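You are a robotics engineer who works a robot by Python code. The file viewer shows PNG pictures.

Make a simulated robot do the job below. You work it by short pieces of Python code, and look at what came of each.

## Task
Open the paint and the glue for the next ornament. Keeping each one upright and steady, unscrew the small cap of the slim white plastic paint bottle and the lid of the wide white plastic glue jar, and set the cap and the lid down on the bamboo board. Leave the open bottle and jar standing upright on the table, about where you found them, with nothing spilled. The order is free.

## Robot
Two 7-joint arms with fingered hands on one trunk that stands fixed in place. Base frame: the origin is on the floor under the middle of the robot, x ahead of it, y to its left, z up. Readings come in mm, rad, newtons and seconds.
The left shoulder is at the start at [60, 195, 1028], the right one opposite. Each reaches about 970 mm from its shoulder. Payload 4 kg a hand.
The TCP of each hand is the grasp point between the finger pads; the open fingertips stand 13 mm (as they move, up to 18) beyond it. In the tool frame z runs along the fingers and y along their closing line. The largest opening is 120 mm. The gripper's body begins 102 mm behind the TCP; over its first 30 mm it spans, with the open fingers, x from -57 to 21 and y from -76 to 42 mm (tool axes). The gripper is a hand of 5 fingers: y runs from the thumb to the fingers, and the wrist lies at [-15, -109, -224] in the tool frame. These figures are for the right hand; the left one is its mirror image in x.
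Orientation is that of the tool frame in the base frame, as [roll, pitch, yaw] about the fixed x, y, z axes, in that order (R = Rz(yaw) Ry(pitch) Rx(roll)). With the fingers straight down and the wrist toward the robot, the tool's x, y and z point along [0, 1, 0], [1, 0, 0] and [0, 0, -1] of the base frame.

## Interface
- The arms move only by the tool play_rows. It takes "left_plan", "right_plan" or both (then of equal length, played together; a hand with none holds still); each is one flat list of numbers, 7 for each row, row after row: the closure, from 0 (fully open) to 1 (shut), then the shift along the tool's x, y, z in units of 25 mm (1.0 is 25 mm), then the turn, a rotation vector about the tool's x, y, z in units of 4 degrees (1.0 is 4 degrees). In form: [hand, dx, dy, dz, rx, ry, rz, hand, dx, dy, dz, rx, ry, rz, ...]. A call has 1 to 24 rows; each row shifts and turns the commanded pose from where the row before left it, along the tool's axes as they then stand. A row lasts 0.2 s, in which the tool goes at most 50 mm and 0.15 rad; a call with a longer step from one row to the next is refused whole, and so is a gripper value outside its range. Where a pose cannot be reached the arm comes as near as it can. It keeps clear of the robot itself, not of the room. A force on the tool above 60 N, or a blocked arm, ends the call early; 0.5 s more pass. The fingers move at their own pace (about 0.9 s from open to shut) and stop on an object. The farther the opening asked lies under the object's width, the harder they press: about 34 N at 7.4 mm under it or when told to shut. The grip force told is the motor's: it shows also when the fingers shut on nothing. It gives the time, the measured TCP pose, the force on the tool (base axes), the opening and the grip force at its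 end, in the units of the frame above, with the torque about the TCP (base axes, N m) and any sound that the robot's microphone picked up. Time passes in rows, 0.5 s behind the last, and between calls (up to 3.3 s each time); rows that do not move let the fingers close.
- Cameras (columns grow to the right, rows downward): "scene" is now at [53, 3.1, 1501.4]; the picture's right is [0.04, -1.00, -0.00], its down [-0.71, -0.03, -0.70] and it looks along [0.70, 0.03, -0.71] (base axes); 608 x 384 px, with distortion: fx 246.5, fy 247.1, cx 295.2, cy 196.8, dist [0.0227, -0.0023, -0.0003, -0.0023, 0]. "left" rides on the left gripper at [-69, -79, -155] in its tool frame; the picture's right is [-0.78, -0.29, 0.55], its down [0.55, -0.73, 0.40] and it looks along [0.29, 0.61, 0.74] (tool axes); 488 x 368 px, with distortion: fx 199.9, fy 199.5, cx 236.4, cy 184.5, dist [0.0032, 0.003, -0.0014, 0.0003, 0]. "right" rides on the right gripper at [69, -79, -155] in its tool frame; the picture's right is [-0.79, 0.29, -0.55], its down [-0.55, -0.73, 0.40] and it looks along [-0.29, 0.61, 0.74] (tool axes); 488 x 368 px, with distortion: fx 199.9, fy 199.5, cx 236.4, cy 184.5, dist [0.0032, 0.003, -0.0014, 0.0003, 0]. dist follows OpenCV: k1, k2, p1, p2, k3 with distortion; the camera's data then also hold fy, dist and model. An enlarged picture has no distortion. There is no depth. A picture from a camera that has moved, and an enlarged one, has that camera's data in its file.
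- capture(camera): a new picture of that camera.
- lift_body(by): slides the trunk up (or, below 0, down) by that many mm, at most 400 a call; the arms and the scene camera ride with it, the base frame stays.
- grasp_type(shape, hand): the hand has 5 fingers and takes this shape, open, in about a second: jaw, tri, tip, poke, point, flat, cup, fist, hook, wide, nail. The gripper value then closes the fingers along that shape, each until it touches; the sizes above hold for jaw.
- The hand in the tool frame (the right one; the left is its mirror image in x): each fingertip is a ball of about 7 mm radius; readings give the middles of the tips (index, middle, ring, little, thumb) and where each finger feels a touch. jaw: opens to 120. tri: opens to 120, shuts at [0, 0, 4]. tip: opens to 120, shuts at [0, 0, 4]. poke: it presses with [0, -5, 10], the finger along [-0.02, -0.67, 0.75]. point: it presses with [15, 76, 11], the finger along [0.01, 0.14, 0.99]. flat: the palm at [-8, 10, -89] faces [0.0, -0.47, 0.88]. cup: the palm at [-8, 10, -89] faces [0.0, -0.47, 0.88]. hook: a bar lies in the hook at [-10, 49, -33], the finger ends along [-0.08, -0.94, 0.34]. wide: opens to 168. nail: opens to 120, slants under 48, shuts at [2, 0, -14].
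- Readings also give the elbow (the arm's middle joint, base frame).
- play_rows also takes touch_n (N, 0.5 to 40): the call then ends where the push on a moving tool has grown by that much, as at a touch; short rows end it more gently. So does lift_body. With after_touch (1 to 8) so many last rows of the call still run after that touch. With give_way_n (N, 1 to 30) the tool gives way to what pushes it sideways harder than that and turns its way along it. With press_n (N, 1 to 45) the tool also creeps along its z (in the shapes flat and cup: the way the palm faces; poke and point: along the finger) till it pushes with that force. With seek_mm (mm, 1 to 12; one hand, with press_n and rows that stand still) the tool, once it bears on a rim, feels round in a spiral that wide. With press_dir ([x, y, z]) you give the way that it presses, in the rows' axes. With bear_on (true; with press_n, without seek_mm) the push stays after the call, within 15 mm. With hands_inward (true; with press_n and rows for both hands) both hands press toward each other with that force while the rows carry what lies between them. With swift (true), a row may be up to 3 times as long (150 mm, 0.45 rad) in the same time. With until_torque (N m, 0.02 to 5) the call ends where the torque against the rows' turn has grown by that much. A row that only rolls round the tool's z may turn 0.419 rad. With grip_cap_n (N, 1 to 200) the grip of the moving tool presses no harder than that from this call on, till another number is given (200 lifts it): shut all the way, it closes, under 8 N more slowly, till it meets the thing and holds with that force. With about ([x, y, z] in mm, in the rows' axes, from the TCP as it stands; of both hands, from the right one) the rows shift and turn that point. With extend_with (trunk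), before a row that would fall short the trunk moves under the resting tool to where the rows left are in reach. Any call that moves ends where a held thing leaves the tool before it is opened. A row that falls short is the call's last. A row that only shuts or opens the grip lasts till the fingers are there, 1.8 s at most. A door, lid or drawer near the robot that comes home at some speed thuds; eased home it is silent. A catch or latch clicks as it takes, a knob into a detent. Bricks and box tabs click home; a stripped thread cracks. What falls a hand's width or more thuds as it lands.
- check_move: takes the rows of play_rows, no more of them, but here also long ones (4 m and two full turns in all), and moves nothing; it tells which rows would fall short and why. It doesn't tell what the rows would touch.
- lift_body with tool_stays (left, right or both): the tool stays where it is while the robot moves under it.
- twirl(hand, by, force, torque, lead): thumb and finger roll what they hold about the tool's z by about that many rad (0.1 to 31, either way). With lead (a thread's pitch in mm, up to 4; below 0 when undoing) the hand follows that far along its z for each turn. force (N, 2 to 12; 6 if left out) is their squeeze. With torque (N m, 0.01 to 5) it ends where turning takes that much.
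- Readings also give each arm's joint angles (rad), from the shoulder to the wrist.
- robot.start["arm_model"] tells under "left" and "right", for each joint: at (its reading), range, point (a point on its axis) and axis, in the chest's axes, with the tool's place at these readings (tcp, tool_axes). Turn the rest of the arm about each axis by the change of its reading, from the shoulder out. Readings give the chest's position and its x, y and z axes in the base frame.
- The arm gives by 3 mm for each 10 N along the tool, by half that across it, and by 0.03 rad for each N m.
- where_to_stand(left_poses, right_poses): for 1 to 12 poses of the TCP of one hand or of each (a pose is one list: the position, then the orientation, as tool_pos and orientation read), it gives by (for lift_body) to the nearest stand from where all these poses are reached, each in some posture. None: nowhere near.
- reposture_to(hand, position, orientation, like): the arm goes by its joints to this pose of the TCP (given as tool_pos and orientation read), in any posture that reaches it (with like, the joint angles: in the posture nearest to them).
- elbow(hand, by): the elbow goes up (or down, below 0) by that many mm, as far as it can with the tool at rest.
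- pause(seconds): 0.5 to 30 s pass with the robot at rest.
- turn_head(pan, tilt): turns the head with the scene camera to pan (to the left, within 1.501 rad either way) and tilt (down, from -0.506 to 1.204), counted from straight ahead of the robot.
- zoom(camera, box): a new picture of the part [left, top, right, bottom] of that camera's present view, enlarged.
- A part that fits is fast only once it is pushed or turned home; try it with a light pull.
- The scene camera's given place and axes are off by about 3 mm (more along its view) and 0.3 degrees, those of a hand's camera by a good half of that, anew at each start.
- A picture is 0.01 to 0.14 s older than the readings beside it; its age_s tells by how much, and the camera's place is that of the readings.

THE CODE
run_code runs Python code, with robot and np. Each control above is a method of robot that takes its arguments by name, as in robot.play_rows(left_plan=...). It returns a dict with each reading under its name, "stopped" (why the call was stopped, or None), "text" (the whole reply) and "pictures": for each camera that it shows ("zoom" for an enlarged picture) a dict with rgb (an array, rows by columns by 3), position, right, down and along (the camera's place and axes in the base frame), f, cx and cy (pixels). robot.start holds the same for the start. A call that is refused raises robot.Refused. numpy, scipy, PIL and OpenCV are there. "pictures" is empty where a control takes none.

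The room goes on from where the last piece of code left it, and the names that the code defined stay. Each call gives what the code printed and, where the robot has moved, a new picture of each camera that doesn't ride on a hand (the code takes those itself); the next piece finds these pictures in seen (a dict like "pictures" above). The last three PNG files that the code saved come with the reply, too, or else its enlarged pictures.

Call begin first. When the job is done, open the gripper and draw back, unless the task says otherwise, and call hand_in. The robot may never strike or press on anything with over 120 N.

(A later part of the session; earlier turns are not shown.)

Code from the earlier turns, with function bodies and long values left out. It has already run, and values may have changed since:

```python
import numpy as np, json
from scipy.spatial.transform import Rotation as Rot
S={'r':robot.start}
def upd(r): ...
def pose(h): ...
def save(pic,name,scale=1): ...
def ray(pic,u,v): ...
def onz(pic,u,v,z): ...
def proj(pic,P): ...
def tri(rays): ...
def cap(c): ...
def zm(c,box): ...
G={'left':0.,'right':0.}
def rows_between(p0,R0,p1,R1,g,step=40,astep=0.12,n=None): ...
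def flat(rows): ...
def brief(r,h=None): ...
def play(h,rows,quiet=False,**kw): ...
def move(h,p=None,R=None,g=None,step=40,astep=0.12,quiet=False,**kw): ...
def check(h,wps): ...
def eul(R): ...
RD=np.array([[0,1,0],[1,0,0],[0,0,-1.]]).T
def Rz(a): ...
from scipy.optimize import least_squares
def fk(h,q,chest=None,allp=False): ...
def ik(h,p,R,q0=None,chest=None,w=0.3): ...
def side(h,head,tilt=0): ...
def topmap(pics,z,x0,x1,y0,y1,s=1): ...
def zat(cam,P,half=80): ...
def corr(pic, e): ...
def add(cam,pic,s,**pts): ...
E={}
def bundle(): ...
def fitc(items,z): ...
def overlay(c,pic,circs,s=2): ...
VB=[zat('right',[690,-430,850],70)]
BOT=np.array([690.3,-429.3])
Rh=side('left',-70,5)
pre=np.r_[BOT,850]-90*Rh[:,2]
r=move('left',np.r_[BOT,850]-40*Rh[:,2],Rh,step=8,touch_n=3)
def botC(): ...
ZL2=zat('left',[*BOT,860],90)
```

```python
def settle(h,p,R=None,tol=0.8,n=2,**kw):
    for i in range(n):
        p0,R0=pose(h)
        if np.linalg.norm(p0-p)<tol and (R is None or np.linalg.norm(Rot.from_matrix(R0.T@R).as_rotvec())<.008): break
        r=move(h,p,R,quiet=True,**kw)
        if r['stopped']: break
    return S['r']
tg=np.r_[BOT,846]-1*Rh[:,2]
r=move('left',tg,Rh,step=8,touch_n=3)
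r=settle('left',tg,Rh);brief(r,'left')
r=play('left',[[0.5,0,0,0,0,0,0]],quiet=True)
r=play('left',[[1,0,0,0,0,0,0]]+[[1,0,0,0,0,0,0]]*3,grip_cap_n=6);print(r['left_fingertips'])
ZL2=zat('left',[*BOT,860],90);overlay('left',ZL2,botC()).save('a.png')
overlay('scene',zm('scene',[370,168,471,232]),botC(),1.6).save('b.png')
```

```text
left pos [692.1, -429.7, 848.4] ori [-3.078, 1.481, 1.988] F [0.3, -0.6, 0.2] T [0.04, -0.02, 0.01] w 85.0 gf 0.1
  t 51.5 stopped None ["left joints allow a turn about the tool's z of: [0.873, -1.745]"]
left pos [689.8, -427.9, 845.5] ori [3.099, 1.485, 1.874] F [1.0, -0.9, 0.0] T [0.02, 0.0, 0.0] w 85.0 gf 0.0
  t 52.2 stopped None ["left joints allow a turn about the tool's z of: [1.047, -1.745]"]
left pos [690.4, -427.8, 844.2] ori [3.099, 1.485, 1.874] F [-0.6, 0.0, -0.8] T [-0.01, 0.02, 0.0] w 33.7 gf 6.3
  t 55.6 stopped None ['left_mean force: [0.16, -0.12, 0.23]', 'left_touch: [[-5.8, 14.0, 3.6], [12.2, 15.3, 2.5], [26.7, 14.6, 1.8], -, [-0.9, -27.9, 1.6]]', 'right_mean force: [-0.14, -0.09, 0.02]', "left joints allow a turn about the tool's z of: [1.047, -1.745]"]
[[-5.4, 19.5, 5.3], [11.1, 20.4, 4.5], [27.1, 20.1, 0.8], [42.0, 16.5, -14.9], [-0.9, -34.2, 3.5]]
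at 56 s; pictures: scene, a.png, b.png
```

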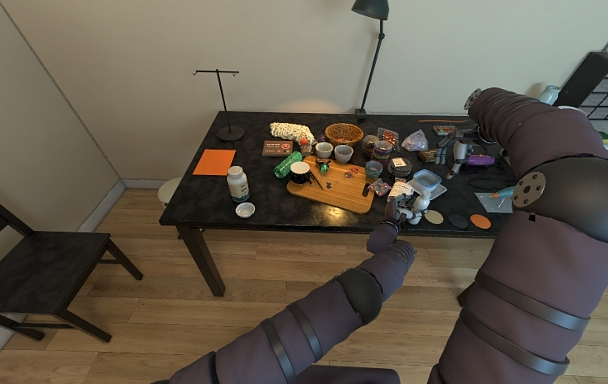

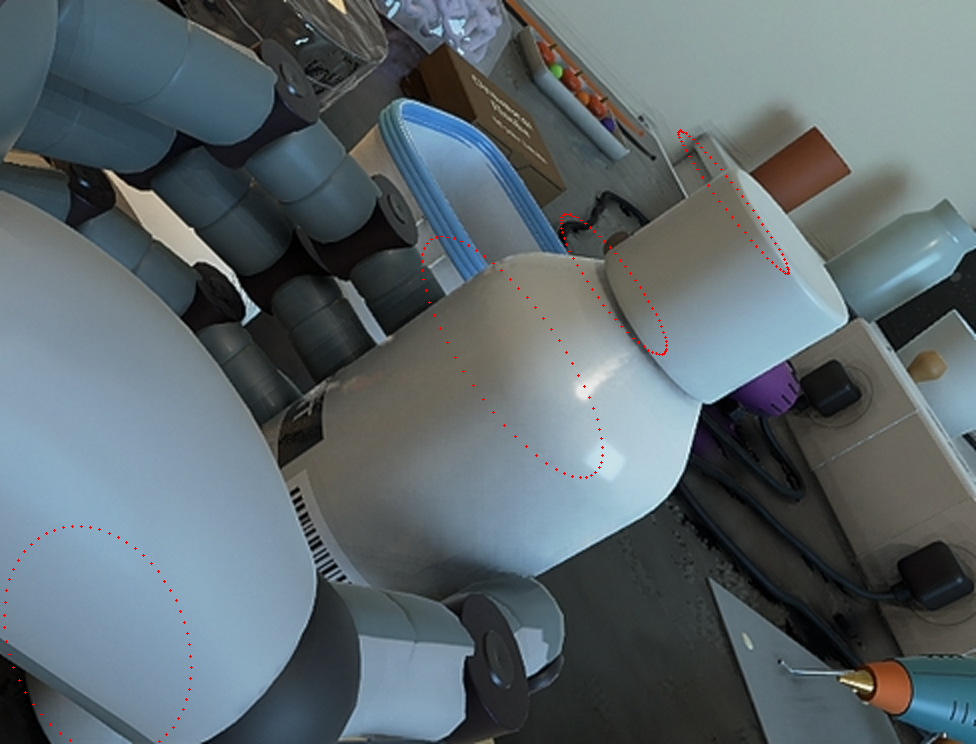

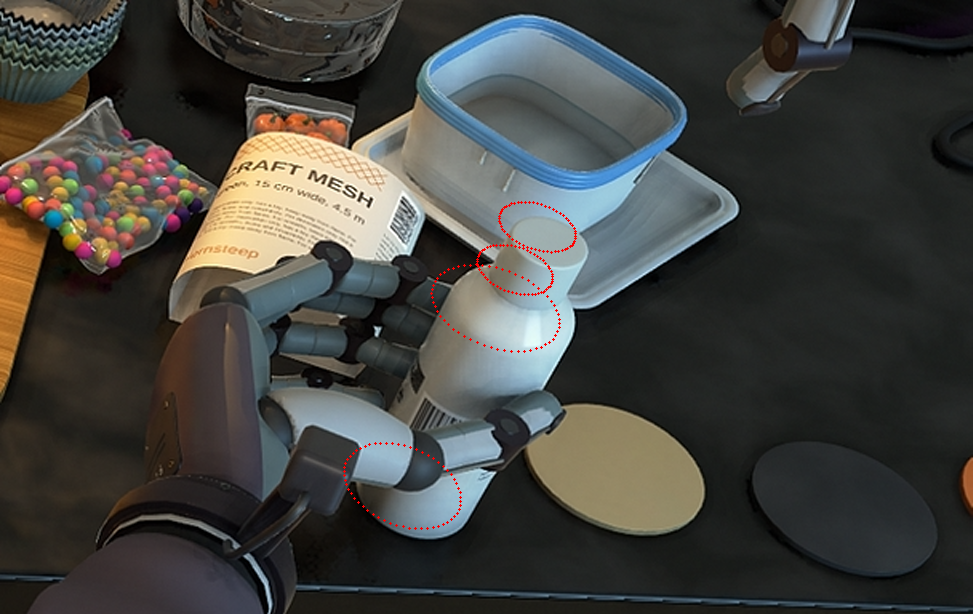

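```python
r=play('left',[[1,0,0,0,0,0,0]]*5,grip_cap_n=22);print(r['left_fingertips'])
r=move('right',[*BOT+[-6,-2],960],Rz(-70)@RD,step=25)
VB2=zat('right',[*BOT+[-6,-2],870],70);save(VB2,'a.png',2)
ZL2=zat('left',[*BOT,860],90);save(ZL2,'b.png',2)
```

```text
left pos [690.6, -427.8, 844.4] ori [3.099, 1.485, 1.874] F [-0.2, -0.3, 0.6] T [0.03, -0.03, 0.01] w 30.6 gf 22.0
  t 56.7 stopped None ['left_mean force: [0.1, 0.18, 0.14]', 'left_touch: [[-5.9, 13.6, 3.4], [10.5, 14.8, 4.1], [26.5, 15.4, 0.9], -, [-0.8, -28.8, 1.4]]', 'right_mean force: [0.0, -0.13, 0.13]', "left joints allow a turn about the tool's z of: [1.047, -1.745]"]
[[-5.7, 17.9, 5.3], [11.7, 19.5, 4.7], [26.6, 20.0, 0.0], [41.7, 13.9, -14.9], [-0.7, -31.5, 4.1]]
right pos [686.9, -429.1, 959.7] ori [3.14, 0.002, 0.356] F [0.1, -0.4, -0.3] T [-0.02, 0.02, -0.01] w 60.5 gf 0.0
  t 60.2 stopped None ['left_touch: [[-6.2, 14.0, 3.7], [12.3, 14.9, 3.9], [27.0, 15.5, 1.5], -, [0.1, -27.7, 2.3]]', "right joints allow a turn about the tool's z of: [0.0, -2.443]"]
at 60 s; pictures: scene, a.png, b.png
```

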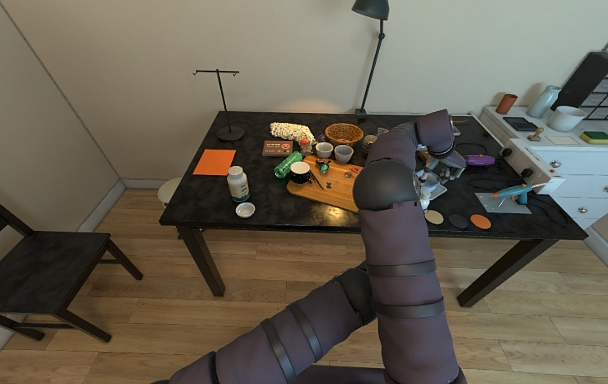

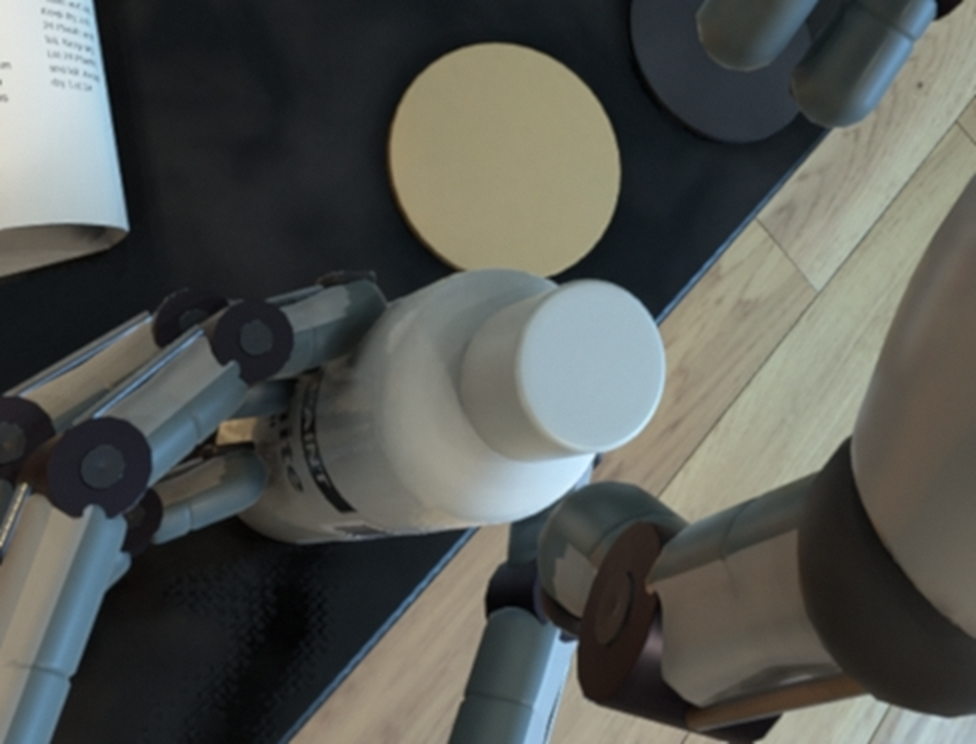

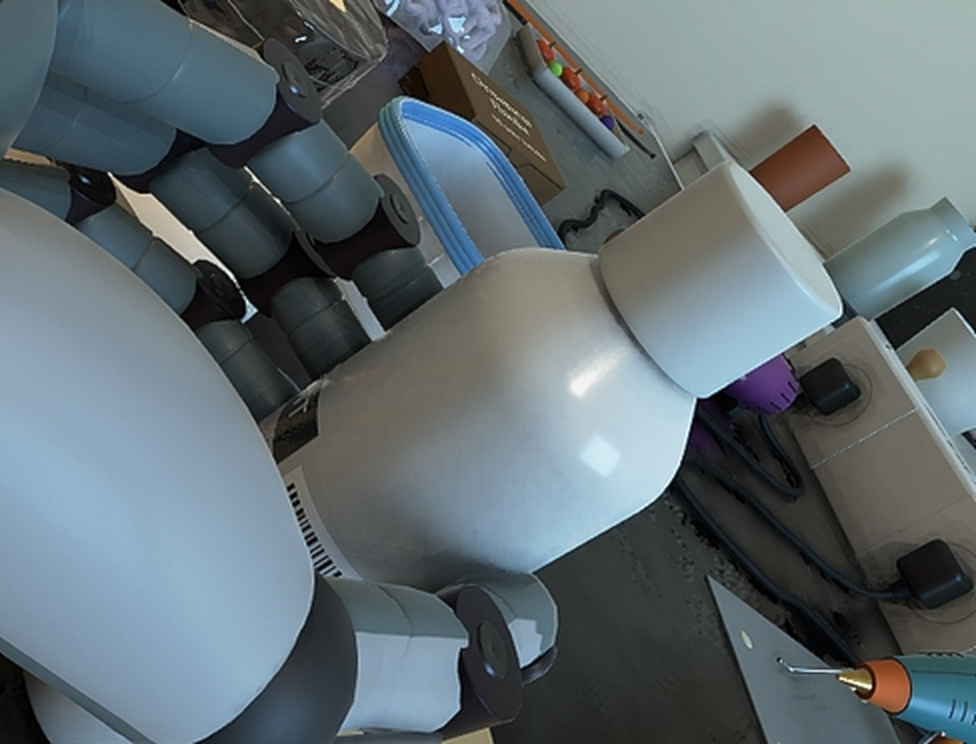

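```python
print(tri([ray(corr(VB2,E['right']),591/2,366/2),ray(corr(ZL2,E['left']),783/2,239/2)]))
for z in [908,910,912]: print(onz(corr(VB2,E['right']),591/2,366/2,z))
c=onz(corr(VB2,E['right']),591/2,366/2,910)[:2]
C=[(*c,910,13),(*c,887,13),(*c,868,22.5),(*c,762,22.5)]
overlay('right',VB2,C).save('a.png');overlay('left',ZL2,C).save('b.png')
```

```text
(array([ 679.64758376, -429.42077181,  910.52880995]), [1.491951073535787, 1.4919510735357582])
[ 680.12633685 -429.31049497  908.        ]
[ 680.56255088 -428.35574529  910.        ]
[ 680.99876491 -427.40099561  912.        ]
at 60 s; pictures: a.png, b.png
```

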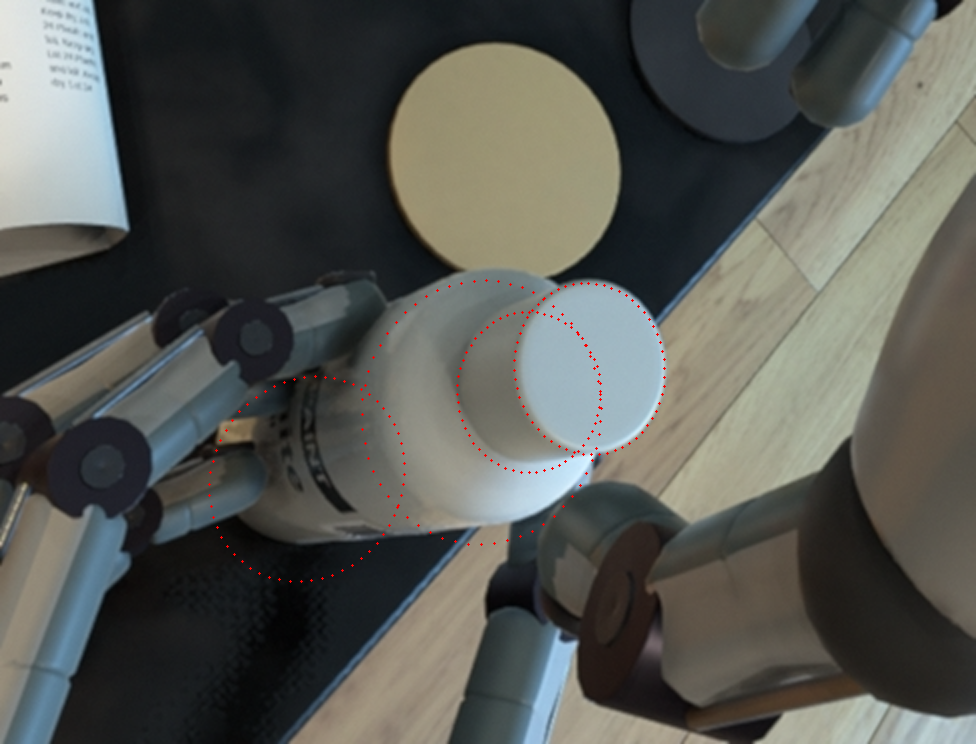

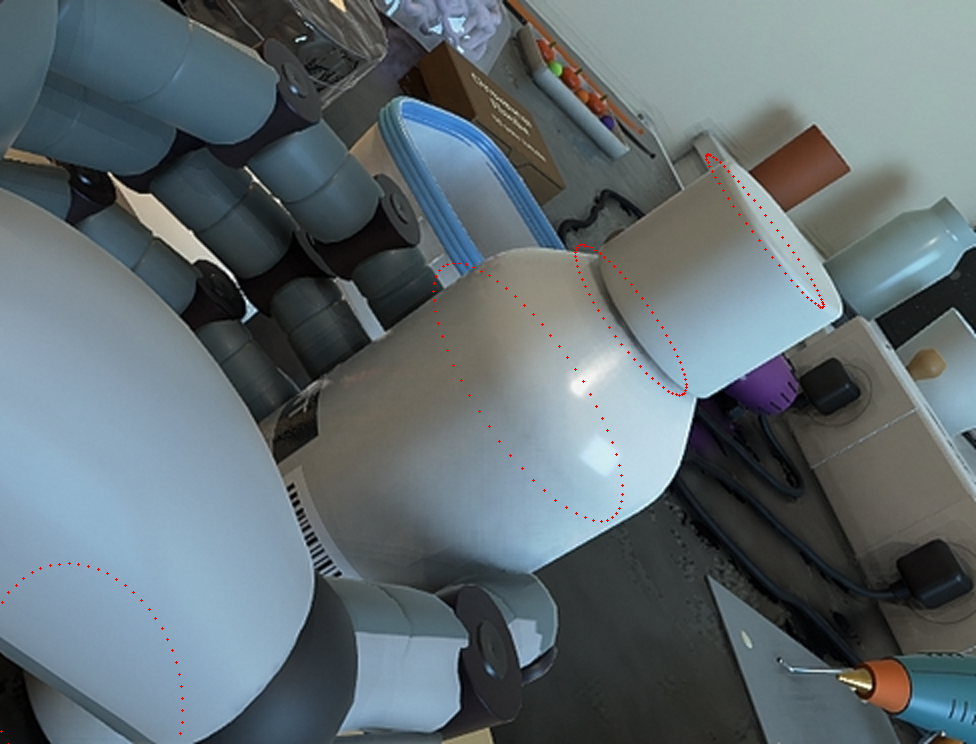

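```python
def fitaxis(items,c0,z0=760,z1=910):
    rs=[(ray(corr(pic,E[c]),(u+.5)/s-.5,(v+.5)/s-.5),rad) for c,pic,s,rad,pts in items for u,v in pts]
    def f(x):
        a=np.array([x[0],x[1],z0]);d=np.array([x[2],x[3],z1])-a
        out=[]
        for (o,w),rad in rs:
            n=np.cross(d,w);n/=np.linalg.norm(n);out.append(abs(n@(o-a))-rad)
        return out
    s=least_squares(f,[*c0,*c0]);print('base',s.x[:2].round(1),'top',s.x[2:].round(1),'tilt',np.degrees((s.x[2:]-s.x[:2])/(z1-z0)).round(1),'res',np.round(s.fun,1));return s.x
ax=fitaxis([('right',VB2,2,22.3,[(320,543),(400,535),(490,525),(400,297)]),('right',VB2,2,12.8,[(520,302),(555,286),(540,460),(580,454)]),
 ('left',ZL2,2,22.3,[(275,412),(390,335),(470,272),(545,570),(650,510)]),('left',ZL2,2,12.8,[(620,235),(700,180),(720,388),(820,330)])],BOT)
```

```text
base [ 684.4 -435.4] top [ 679.8 -430.9] tilt [-1.8  1.7] res [-0.   0.2  0.1  0.4  0.3  0.6  0.3  0.6  0.4 -0.8 -0.3 -0.1 -0.   0.4
  0.2  0.   0.4]
at 60 s; pictures: none, as the robot has not moved
```

```python
r=move('right',[682,-430,965],Rz(25)@RD,step=25)
VB3=zat('right',[682,-430,850],70);save(VB3,'a.png',2)
ZS=zm('scene',[380,168,461,232]);save(ZS,'b.png',2)
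```

```text
right pos [680.0, -429.5, 965.6] ori [3.141, -0.007, 2.004] F [0.4, 0.6, -0.5] T [-0.05, 0.0, -0.01] w 60.5 gf 0.2
  t 63.5 stopped None ['left_touch: [[-5.4, 14.1, 4.8], [11.2, 15.2, 4.6], [27.0, 15.4, 1.2], -, [0.2, -28.4, 1.7]]', "right joints allow a turn about the tool's z of: [1.745, -0.873]"]
at 64 s; pictures: scene, a.png, b.png
```

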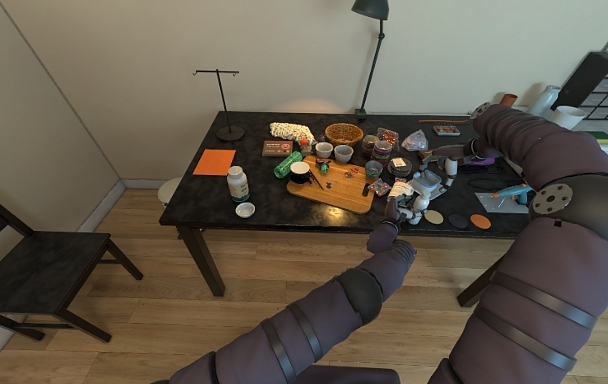

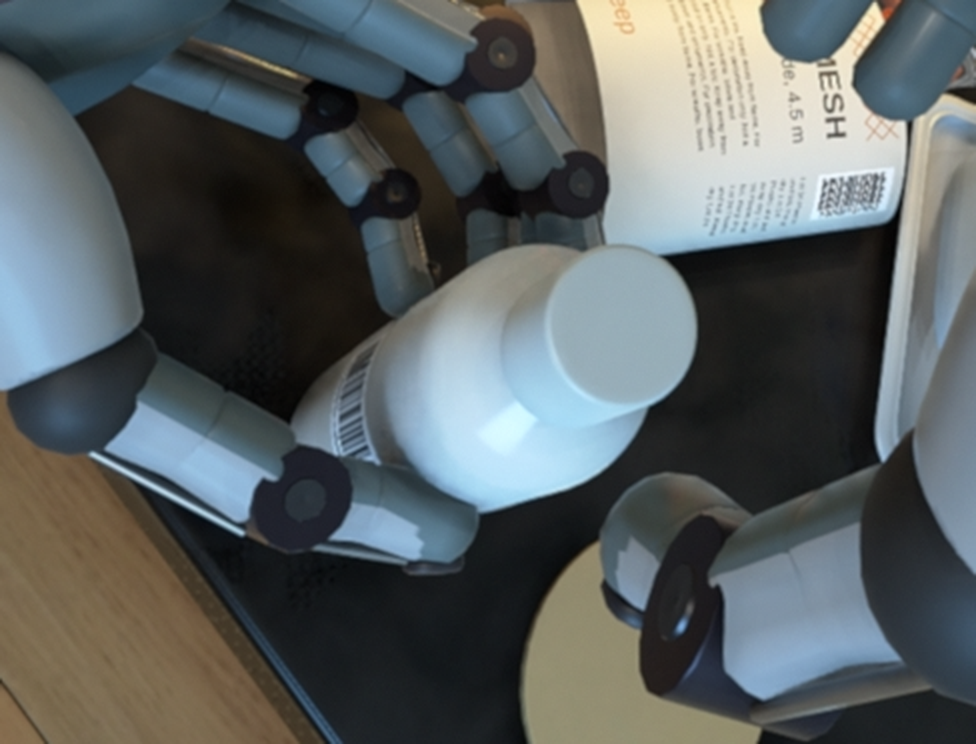

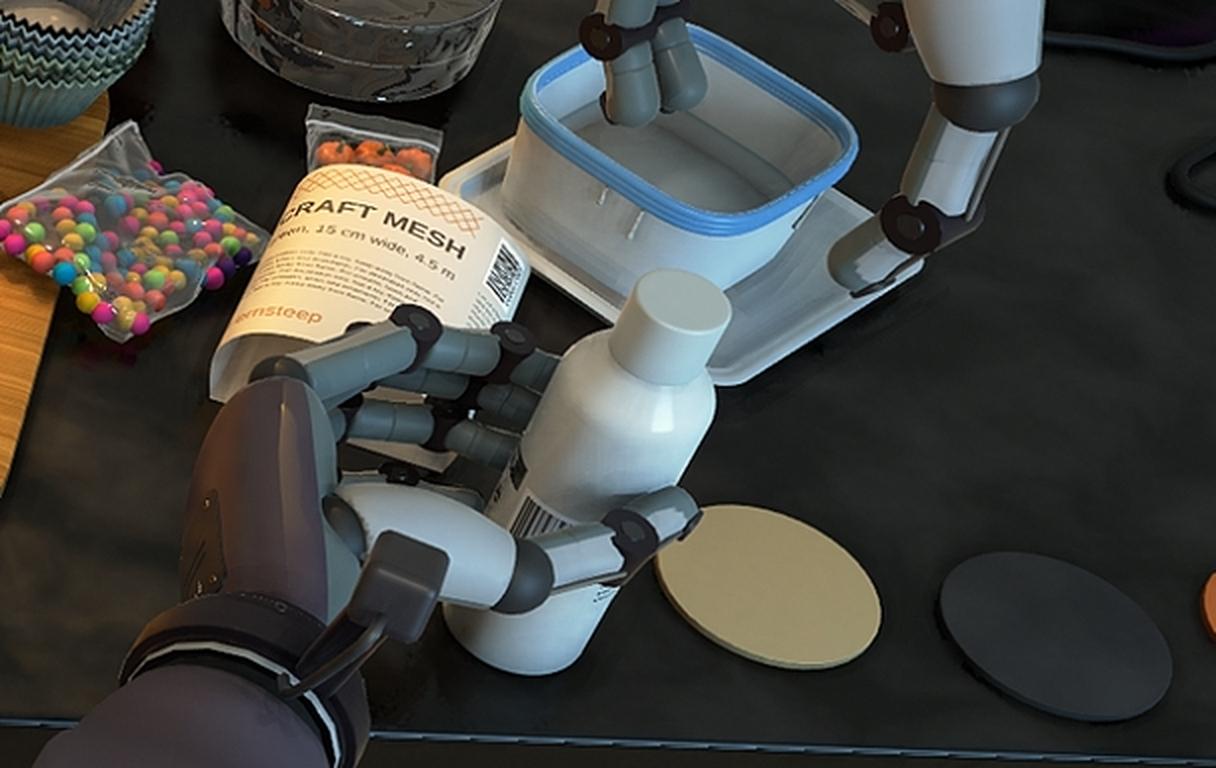

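```python
I1=[('right',VB2,2,22.3,[(320,543),(400,535),(490,525),(400,297)]),('right',VB2,2,12.8,[(520,302),(555,286),(540,460),(580,454)]),
('right',VB3,2,22.3,[(320,376),(380,330),(460,274),(490,510),(540,497)]),('right',VB3,2,12.8,[(540,280),(575,255),(590,424),(635,410)])]
I2=[('scene',ZS,2,22.3,[(500,484),(550,385),(586,640),(612,598),(690,464)]),('scene',ZS,2,12.8,[(615,325),(632,292),(706,365),(726,327)])]
I3=[('left',ZL2,2,22.3,[(275,412),(390,335),(470,272),(545,570),(650,510)]),('left',ZL2,2,12.8,[(620,235),(700,180),(720,388),(820,330)])]
ax=fitaxis(I1,BOT);ax=fitaxis(I1+I2,BOT);ax=fitaxis(I1+I2+I3,BOT)
print(tri([ray(corr(VB2,E['right']),591/2,366/2),ray(corr(VB3,E['right']),621/2,324/2),ray(corr(ZS,E['scene']),683/2,302/2)]))
print('before');fitaxis([('right',VB[0],2,22.3,[(330,358),(450,282),(400,513),(540,475)]),('right',VB[2],2,22.3,[(330,368),(450,277),(400,525),(530,480)]),('right',VB[0],2,12.8,[(560,275),(600,406)]),('right',VB[2],2,12.8,[(540,269),(590,406)])],BOT)
```

```text
base [ 686.3 -433.4] top [ 680.4 -429.7] tilt [-2.3  1.4] res [ 0.1  0.1 -0.1 -0.2  0.1  0.5  0.2  0.4 -0.2 -0.  -0.6 -0.5 -0.3 -0.
  0.4  0.1  0.5]
base [ 687.1 -433. ] top [ 680.5 -429.5] tilt [-2.5  1.3] res [ 0.4  0.3 -0.  -0.5 -0.   0.4  0.2  0.4 -0.6 -0.3 -0.9 -0.   0.1 -0.3
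  0.1  0.4  0.7 -0.6 -0.5 -1.  -0.5 -0.4  0.7  0.7 -0.1 -0.4]
base [ 686.6 -433.2] top [ 679.7 -430. ] tilt [-2.6  1.3] res [ 0.2  0.  -0.3 -0.   0.5  1.  -0.1 -0.  -0.4 -0.  -0.4 -0.7 -0.6  0.3
  0.7 -0.3 -0.   0.   0.2 -1.5 -1.1 -1.1  1.5  1.6 -0.9 -1.3 -1.7 -2.4
 -1.6  1.4  1.1 -0.6 -0.5  0.9  1. ]
(array([ 680.66284592, -429.34010622,  909.27920393]), [0.6538009199725554, 0.7216219419773428, 0.12466691166803981])
before
base [ 690.8 -429.2] top [ 690.7 -429.6] tilt [-0.  -0.1] res [-0.1  0.3 -0.2 -0.2 -0.4 -0.5 -0.4 -0.5 -0.1  0.1  0.3  0.2]
at 64 s; pictures: none, as the robot has not moved
```

```python
def straighten(h,base,top,rad,z0=760,z1=910):
    d=np.r_[np.array(top)-base,z1-z0];d/=np.linalg.norm(d)
    axv=np.cross(d,[0,0,1.]);Q=Rot.from_rotvec(axv/np.linalg.norm(axv)*np.arcsin(np.linalg.norm(axv))).as_matrix()
    piv=np.r_[np.array(base)+rad*d[:2]/np.linalg.norm(d[:2]),z0]
    p0,R0=pose(h)
    return play(h,rows_between(p0,R0,piv+Q@(p0-piv),Q@R0,G[h],n=5)+[[G[h],0,0,0,0,0,0]]*3)
r=straighten('left',[686.7,-433.2],[680.5,-429.6],19)
VB3=zat('right',[686,-432,850],70);save(VB3,'a.png',2)
r=move('right',[686.5,-433,960],Rz(-65)@RD,step=25)
VB2=zat('right',[686,-432,860],70);save(VB2,'b.png',2)
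```

```text
left pos [693.4, -427.8, 844.0] ori [-2.905, 1.45, 2.152] F [-0.4, -1.1, 1.2] T [-0.01, 0.06, 0.0] w 29.1 gf 22.1
  t 65.2 stopped None ['left_mean force: [-0.88, -0.37, 2.09]', 'left_touch: [[-7.0, 14.1, 4.8], [10.3, 15.3, 3.6], [28.5, 15.5, 0.8], -, [-0.4, -27.9, 1.5]]', 'right_mean force: [-0.05, 0.1, -0.04]', "left joints allow a turn about the tool's z of: [1.047, -1.745]"]
right pos [687.2, -433.5, 959.0] ori [3.137, 0.0, 0.435] F [0.6, 0.0, 0.3] T [-0.03, 0.01, 0.02] w 60.5 gf 0.1
  t 68.6 stopped None ['left_touch: [[-6.8, 13.9, 5.2], [11.3, 14.9, 4.0], [27.9, 15.5, 0.9], -, [0.9, -27.8, 2.2]]', "right joints allow a turn about the tool's z of: [0.0, -2.269]"]
at 69 s; pictures: scene, a.png, b.png
```

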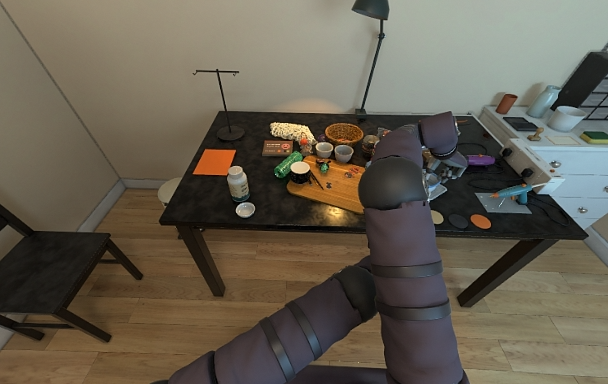

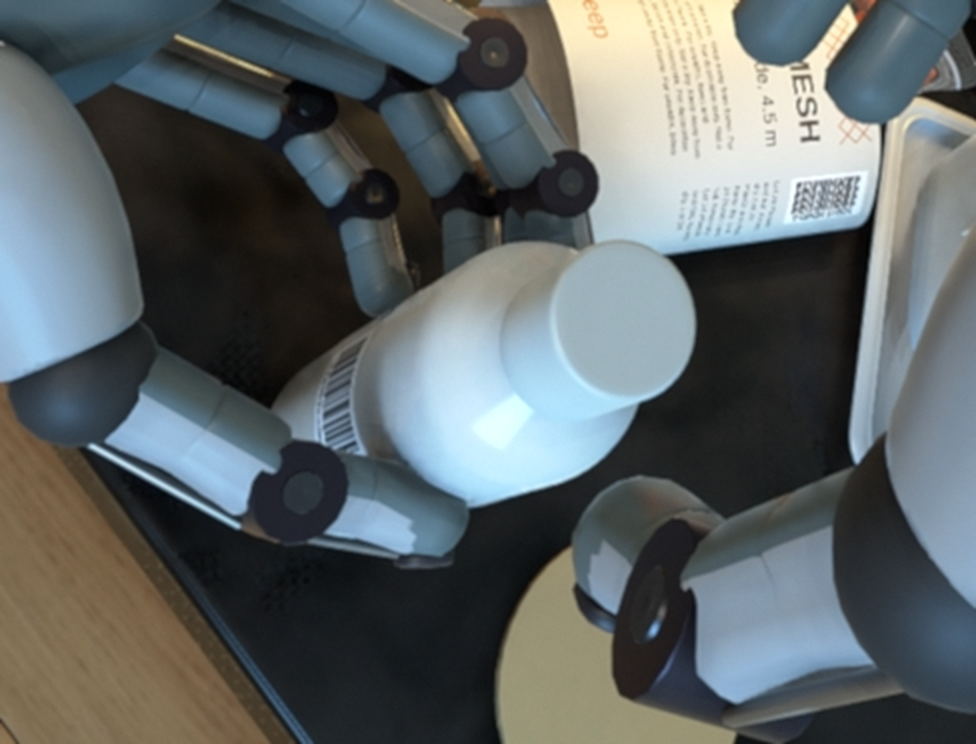

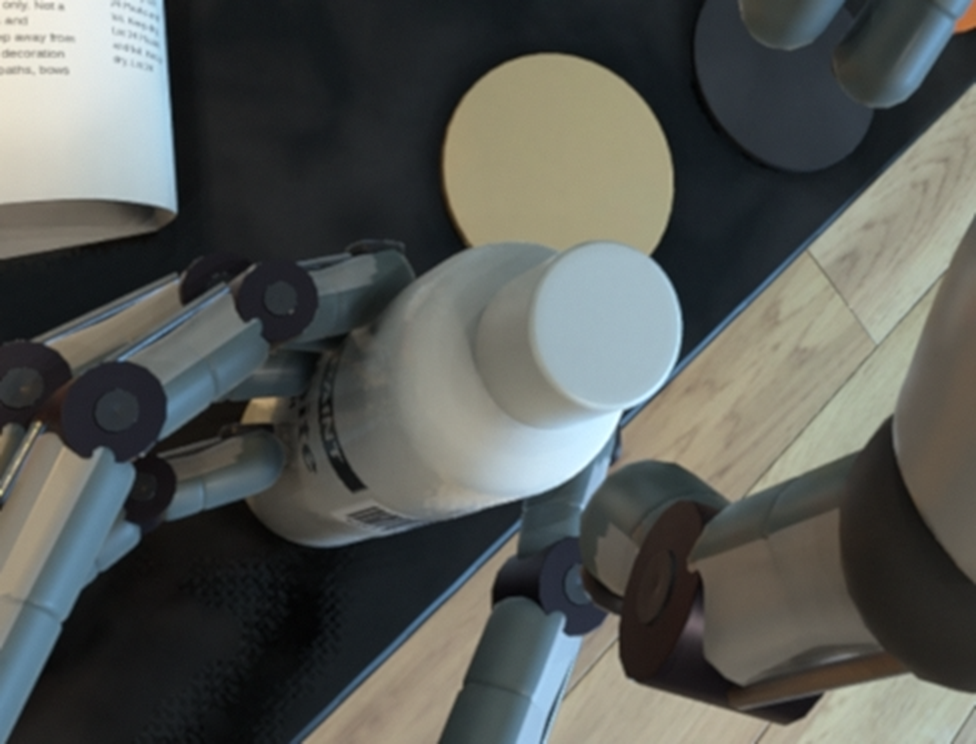

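```python
I1=[('right',VB2,2,22.3,[(350,544),(450,518),(530,496),(400,297),(440,266)]),('right',VB2,2,12.8,[(520,276),(560,252),(570,423),(600,414)]),
('right',VB3,2,22.3,[(300,371),(380,315),(450,271),(480,504),(540,487)]),('right',VB3,2,12.8,[(540,276),(575,254),(590,417),(635,404)])]
ax=fitaxis(I1,BOT)
print(tri([ray(corr(VB2,E['right']),606/2,325/2),ray(corr(VB3,E['right']),622/2,320/2)]))
```

```text
base [ 686.7 -432.7] top [ 687.1 -432.3] tilt [0.1 0.1] res [-0.3 -0.2 -0.3 -1.3 -0.5  0.2  0.4 -0.2 -0.  -0.4  0.3 -0.1 -0.7 -0.6
 -0.   0.3  0.2  0.6]
(array([ 686.55685085, -432.48729186,  907.81221408]), [0.009067869260933836, 0.009067869260976361])
at 69 s; pictures: none, as the robot has not moved
```

```python
BC=np.array([686.7,-432.4])
Rg=Rz(-60)@RD
r=move('right',[*BC,903],Rg,step=8,touch_n=3)
r=settle('right',np.r_[BC,903],Rg);brief(r,'right')
r=play('right',[[0.65,0,0,0,0,0,0]],quiet=True)
ZL2=zat('left',[*BC,885],80);save(ZL2,'a.png',2)
r=play('right',[[1,0,0,0,0,0,0]]*4,grip_cap_n=5);print(r['right_fingertips'])
ZL3=zat('left',[*BC,885],80);save(ZL3,'b.png',2)
```

```text
right pos [687.0, -433.3, 902.1] ori [-3.141, 0.0, 0.524] F [-0.4, -0.2, -0.6] T [0.01, 0.03, -0.03] w 60.5 gf 0.0
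  t 71.3 stopped None ['left_touch: [[-7.1, 14.1, 5.1], [11.5, 15.0, 3.9], [27.7, 15.1, 0.8], -, [-1.1, -27.7, 2.3]]', "right joints allow a turn about the tool's z of: [0.0, -2.269]"]
right pos [686.6, -432.8, 902.0] ori [-3.142, 0.002, 0.528] F [-0.6, 0.1, -0.5] T [-0.01, -0.02, 0.02] w 60.5 gf 0.1
  t 72.3 stopped None ['left_touch: [[-7.1, 14.0, 4.9], [11.3, 15.2, 3.9], [28.0, 14.7, 1.1], -, [-1.5, -28.2, 1.9]]', "right joints allow a turn about the tool's z of: [0.0, -2.269]"]
right pos [685.9, -431.3, 901.4] ori [-3.138, 0.001, 0.526] F [-1.1, -0.3, 0.0] T [-0.01, 0.01, 0.01] w 19.5 gf 5.2
  t 75.9 stopped None ['left_mean force: [0.36, 0.28, 1.48]', 'left_touch: [[-7.5, 14.3, 4.8], [11.2, 15.2, 3.6], [27.3, 15.4, 0.8], -, [-0.9, -28.5, 2.3]]', 'right_mean force: [-0.33, -0.16, 0.07]', 'right_touch: [[7.1, 11.1, 5.4], [-5.4, 11.4, 4.9], -, -, [-0.3, -12.5, 3.0]]', "right joints allow a turn about the tool's z of: [0.0, -2.269]"]
[[9.1, 15.9, 4.8], [-9.5, 16.0, 5.0], [-24.6, -7.6, -76.3], [-37.3, -9.1, -82.0], [-0.8, -18.6, 3.6]]
at 76 s; pictures: scene, a.png, b.png
```

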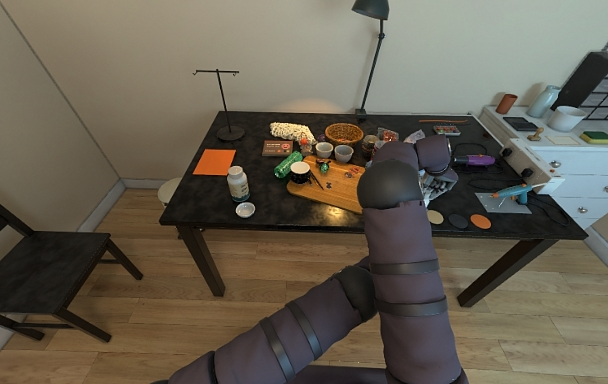

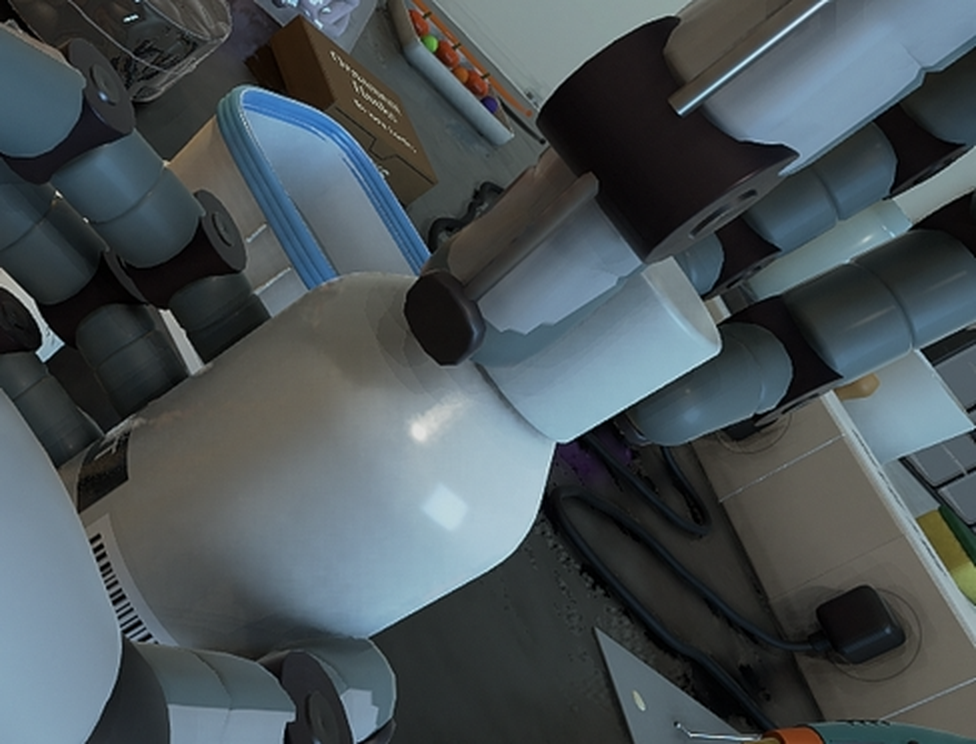

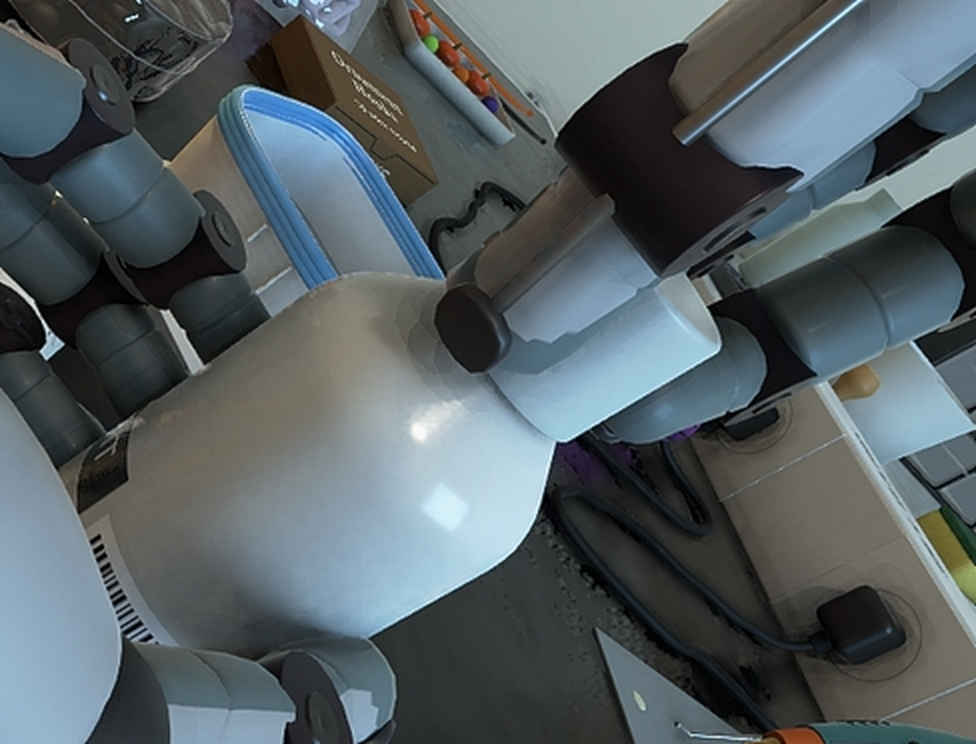

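```python
def hold(h,n=3,g=None,**kw): return play(h,[[G[h] if g is None else g,0,0,0,0,0,0]]*n,quiet=True,**kw)
def st(r):
    print('t',r['t'],r['stopped'] or '')
    for h in ['left','right']:
        R=Rot.from_euler('xyz',r[h+'_orientation']).as_matrix()
        print('  ',h,r[h+'_tool_pos'],'yaw',round(np.degrees(np.arctan2(R[1,1],R[0,1])),1),'F',r.get(h+'_mean force',r[h+'_ft_force']),'T',r[h+'_wrist_torque'],'w',r[h+'_grip_width'],r[h+'_grip_force'],r.get(h+'_touch',''))
    ex=[l for l in r['text'].split('\n') if 'sound' in l or 'hear' in l]
    if ex: print(ex)
r=hold('right',1,0.66)
r=play('right',[[0.66,0,0,-3/25,0,0,0]],quiet=True)
r=hold('right',2,1,grip_cap_n=5)
r=hold('left',3,1,grip_cap_n=30)
r=hold('right',4,1,grip_cap_n=30);st(r)
for i in range(4):
    r=play('right',[[1,0,0,0,0,0,-0.75]]*2,quiet=True);st(r)
ZL3=zat('left',[*BC,885],80);save(ZL3,'b.png',2)
```

```text
t 82.0 
   left [693.4, -428.3, 844.1] yaw 19.8 F [0.73, -0.26, 2.37] T [0.08, -0.12, -0.02] w 26.9 29.8 [[-3.4, 13.9, 3.6], [10.3, 15.1, 2.5], [28.8, 14.5, 1.3], None, [-1.5, -27.9, 1.9]]
   right [686.2, -430.6, 904.2] yaw -59.7 F [-0.05, 0.36, -0.15] T [-0.04, -0.06, 0.05] w 14.5 29.6 [[6.4, 10.7, 6.0], [-6.0, 10.9, 10.0], None, None, [-0.1, -12.7, 3.1]]
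t 82.9 
   left [693.4, -428.3, 843.5] yaw 19.9 F [1.1, 0.0, 2.3] T [-0.01, 0.03, 0.06] w 26.0 29.5 [[-6.6, 14.6, 4.7], [9.8, 13.9, 3.0], [26.9, 15.7, 1.1], None, [-1.0, -27.9, 1.5]]
   right [686.6, -432.7, 904.7] yaw -54.2 F [-0.2, 1.1, -2.7] T [-0.02, 0.04, 0.0] w 14.4 29.8 [[6.6, 11.5, 4.6], [-7.2, 10.2, 9.8], None, None, [0.6, -13.5, 3.6]]
t 83.7 
   left [693.5, -428.3, 842.6] yaw 20.0 F [3.3, 1.0, 1.5] T [-0.02, 0.1, 0.11] w 26.0 29.7 [[-7.5, 13.8, 5.3], [9.9, 15.5, 2.7], [26.7, 14.5, 0.7], None, [-0.4, -28.3, 1.5]]
   right [687.6, -431.0, 904.0] yaw -48.3 F [-3.3, -0.8, -1.2] T [-0.08, 0.05, -0.11] w 14.4 30.1 [[6.3, 12.3, 4.9], [-6.2, 9.7, 9.5], None, None, [1.8, -14.0, 3.7]]
t 84.6 
   left [693.8, -426.3, 843.9] yaw 20.3 F [2.4, 0.7, 2.4] T [0.05, 0.09, 0.22] w 26.0 30.1 [[-6.9, 13.5, 4.8], [10.6, 14.7, 2.9], [27.1, 14.5, -0.2], None, [-1.1, -28.2, 2.0]]
   right [687.3, -431.0, 904.2] yaw -42.3 F [-1.6, -1.8, -2.7] T [-0.05, 0.09, -0.24] w 13.6 30.0 [[7.0, 11.8, 5.5], [-4.7, 8.8, 10.0], None, None, [3.9, -13.3, 3.9]]
t 85.6 
   left [693.3, -426.6, 844.3] yaw 20.4 F [1.8, 1.7, 3.0] T [0.06, 0.03, 0.32] w 26.4 30.2 [[-4.8, 14.4, 3.9], [10.3, 13.9, 3.6], [26.9, 14.0, -0.3], None, [-1.3, -28.2, 1.3]]
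   right [686.8, -432.9, 905.8] yaw -36.6 F [-0.7, -1.8, -3.1] T [-0.15, 0.07, -0.3] w 13.3 30.5 [[8.4, 12.3, 5.2], [-5.5, 9.3, 9.7], None, None, [3.9, -12.5, 3.6]]
at 86 s; pictures: scene, b.png
```

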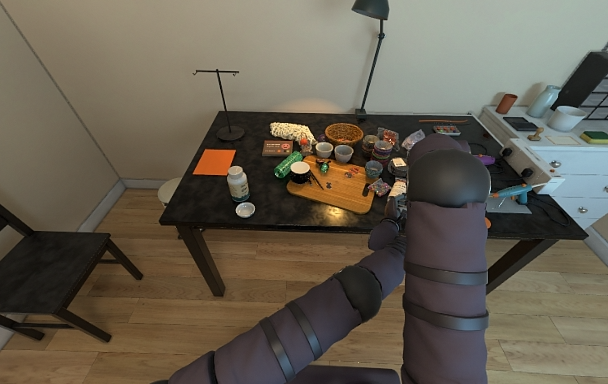

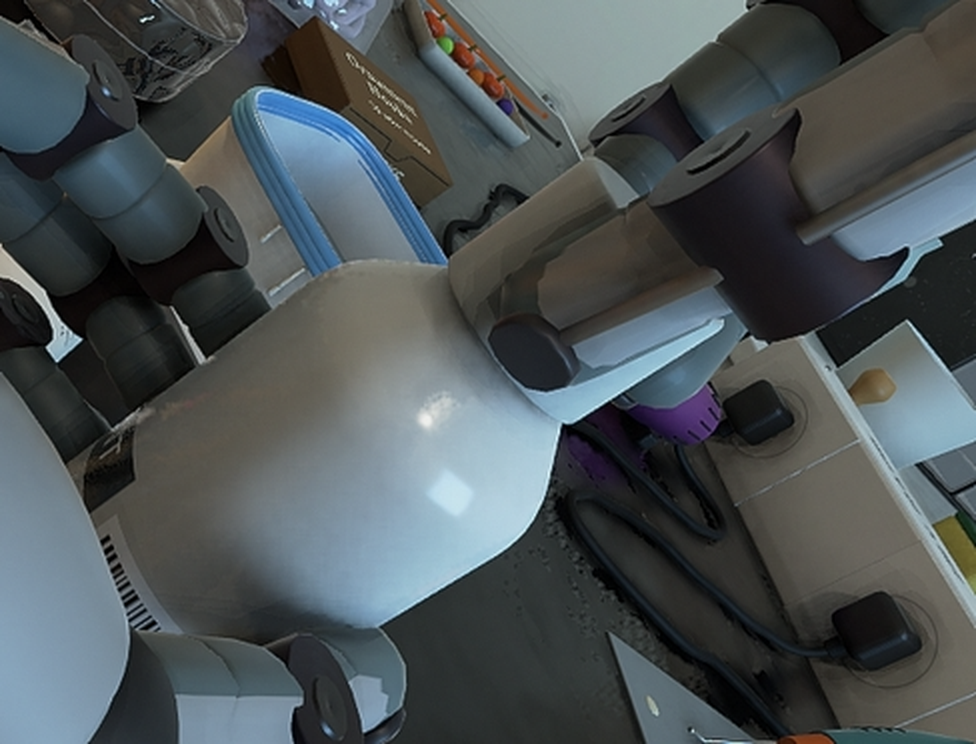

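```python
for i in range(4):
    r=play('right',[[1,0,0,0,0,0,-0.75]]*2,quiet=True);st(r)
print(r['right_fingertips'])
ZL3=zat('left',[*BC,885],80);save(ZL3,'b.png',2)
```

```text
t 86.7 
   left [693.7, -426.5, 844.4] yaw 20.6 F [2.1, 1.7, 2.7] T [0.05, 0.02, 0.45] w 26.4 30.3 [[-5.3, 13.1, 4.0], [10.4, 13.8, 3.1], [27.4, 14.4, -0.2], None, [-1.5, -29.1, 2.0]]
   right [687.1, -433.6, 904.2] yaw -30.8 F [-3.1, -1.0, 1.0] T [-0.17, 0.07, -0.43] w 13.2 30.1 [[7.1, 12.4, 4.7], [-5.6, 7.1, 10.1], None, None, [4.7, -12.8, 4.0]]
t 87.7 
   left [690.7, -428.3, 846.5] yaw 19.8 F [-7.6, 6.5, 8.3] T [-0.01, -0.09, -0.03] w 25.9 30.2 [[-4.6, 11.8, 4.1], [11.9, 13.1, 3.1], [25.8, 14.5, 1.0], None, [1.5, -28.0, 2.2]]
   right [688.9, -433.7, 907.1] yaw -24.2 F [6.2, -4.2, -1.9] T [0.01, 0.0, 0.0] w 1.9 30.3 [[7.2, -2.4, 1.9], None, None, None, None]
right pos [691.5, -431.8, 908.5] ori [3.132, -0.004, 1.256] F [3.5, -1.5, -1.6] T [-0.03, 0.01, -0.01] w 0.0 gf 29.8
  t 89.1 stopped stopped in row 2 (right hand): the held thing left the tool; the commanded pose is now the measured one ['left_touch: [[-4.2, 12.3, 4.6], [10.4, 13.9, 3.0], [27.2, 14.3, 0.9], -, [2.2, -27.8, 1.6]]', "right joints allow a turn about the tool's z of: [0.698, -1.571]", 'stopped in row 2 (right hand): the held thing left the tool; the commanded pose is now the measured one']
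t 89.1 stopped in row 2 (right hand): the held thing left the tool; the commanded pose is now the measured one
   left [688.5, -428.6, 846.7] yaw 19.6 F [-2.4, 2.8, 3.8] T [0.02, -0.18, -0.01] w 25.4 30.8 [[-4.2, 12.3, 4.6], [10.4, 13.9, 3.0], [27.2, 14.3, 0.9], None, [2.2, -27.8, 1.6]]
   right [691.5, -431.8, 908.5] yaw -18.0 F [3.5, -1.5, -1.6] T [-0.03, 0.01, -0.01] w 0.0 29.8 
t 90.0 
   left [689.5, -429.7, 847.9] yaw 19.5 F [-4.0, 2.4, 2.6] T [0.04, -0.22, 0.0] w 24.6 30.1 [[-4.4, 12.1, 4.4], [11.8, 14.4, 2.4], [26.8, 14.7, 1.1], None, [2.0, -27.3, 2.4]]
   right [690.9, -432.2, 909.0] yaw -12.2 F [3.6, -0.9, -2.0] T [-0.02, -0.03, 0.01] w 0.0 29.7 
[[2.5, -0.5, 2.0], [-7.8, 9.1, 8.0], [-24.1, -6.2, -78.3], [-38.0, -6.6, -83.3], [-6.8, 4.2, -1.4]]
at 90 s; pictures: scene, b.png
```

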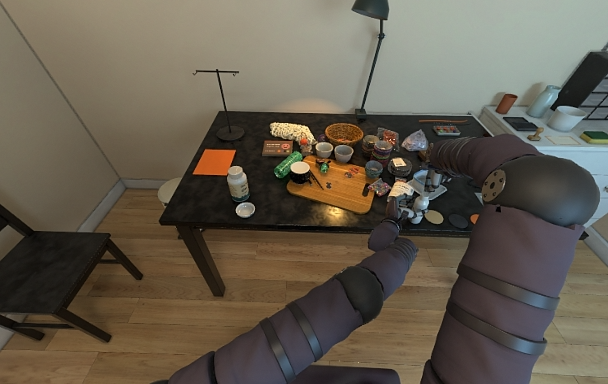

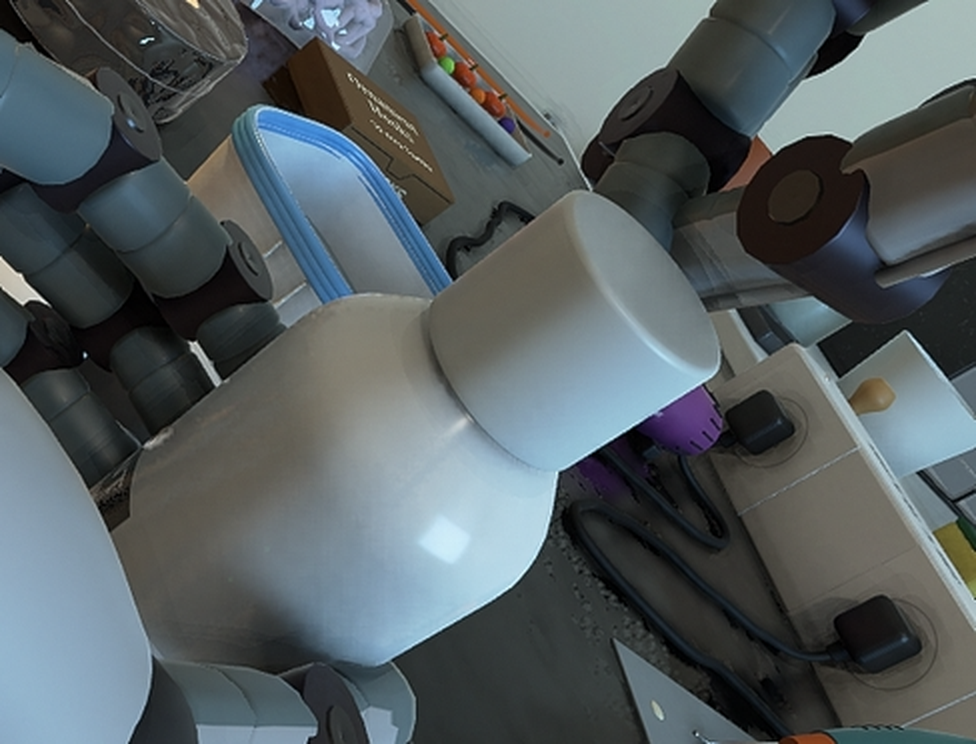

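```python
p,R=pose('right')
r=move('right',p+[4,-4,15],step=6);
r=move('right',[686,-432,962],Rz(25)@RD,g=1,step=20);r=hold('right',1,0.5);st(r)
VB3=zat('right',[686,-428,850],70);save(VB3,'a.png',2)
ZS=zm('scene',[380,168,461,232]);save(ZS,'c.png',2)
r=move('right',[686.5,-433,960],Rz(-65)@RD,step=25)
VB2=zat('right',[686,-428,860],70);save(VB2,'b.png',2)
```

```text
right pos [693.9, -436.8, 922.3] ori [3.134, -0.001, 1.356] F [0.6, 1.0, 0.5] T [0.0, 0.03, 0.01] w 0.0 gf 30.1
  t 91.1 stopped None ['left_touch: [-, -, -, -, [3.2, -21.8, -37.2]]', "right joints allow a turn about the tool's z of: [0.873, -1.396]"]
right pos [685.8, -432.6, 963.5] ori [3.14, 0.0, 2.014] F [-0.1, -0.4, 0.4] T [0.0, 0.01, -0.01] w 0.0 gf 30.2
  t 93.3 stopped None ['left_touch: [[-13.2, 25.9, -74.6], -, -, [39.8, 6.3, -17.1], [3.3, -19.0, -36.6]]', "right joints allow a turn about the tool's z of: [1.92, -0.698]"]
t 94.7 
   left [689.8, -431.2, 846.5] yaw 19.6 F [-0.93, -0.59, 1.62] T [-0.13, 0.1, 0.01] w 0.0 30.0 [[-13.2, 26.8, -76.4], None, None, [40.0, 7.2, -17.1], [4.3, -19.0, -36.7]]
   right [685.8, -432.8, 963.1] yaw 25.3 F [0.02, 0.18, 0.08] T [0.0, 0.01, -0.02] w 59.2 0.2 
right pos [685.8, -432.3, 959.8] ori [3.138, 0.002, 0.432] F [-1.0, -0.6, -0.7] T [-0.01, -0.01, -0.03] w 59.2 gf 0.0
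  t 98.2 stopped None ['left_touch: [[-13.0, 25.9, -77.2], -, [30.5, -2.8, -5.8], [39.8, 6.9, -16.1], [3.4, -19.0, -36.6]]', "right joints allow a turn about the tool's z of: [0.175, -2.269]"]
at 98 s; pictures: scene, a.png, c.png, b.png
```

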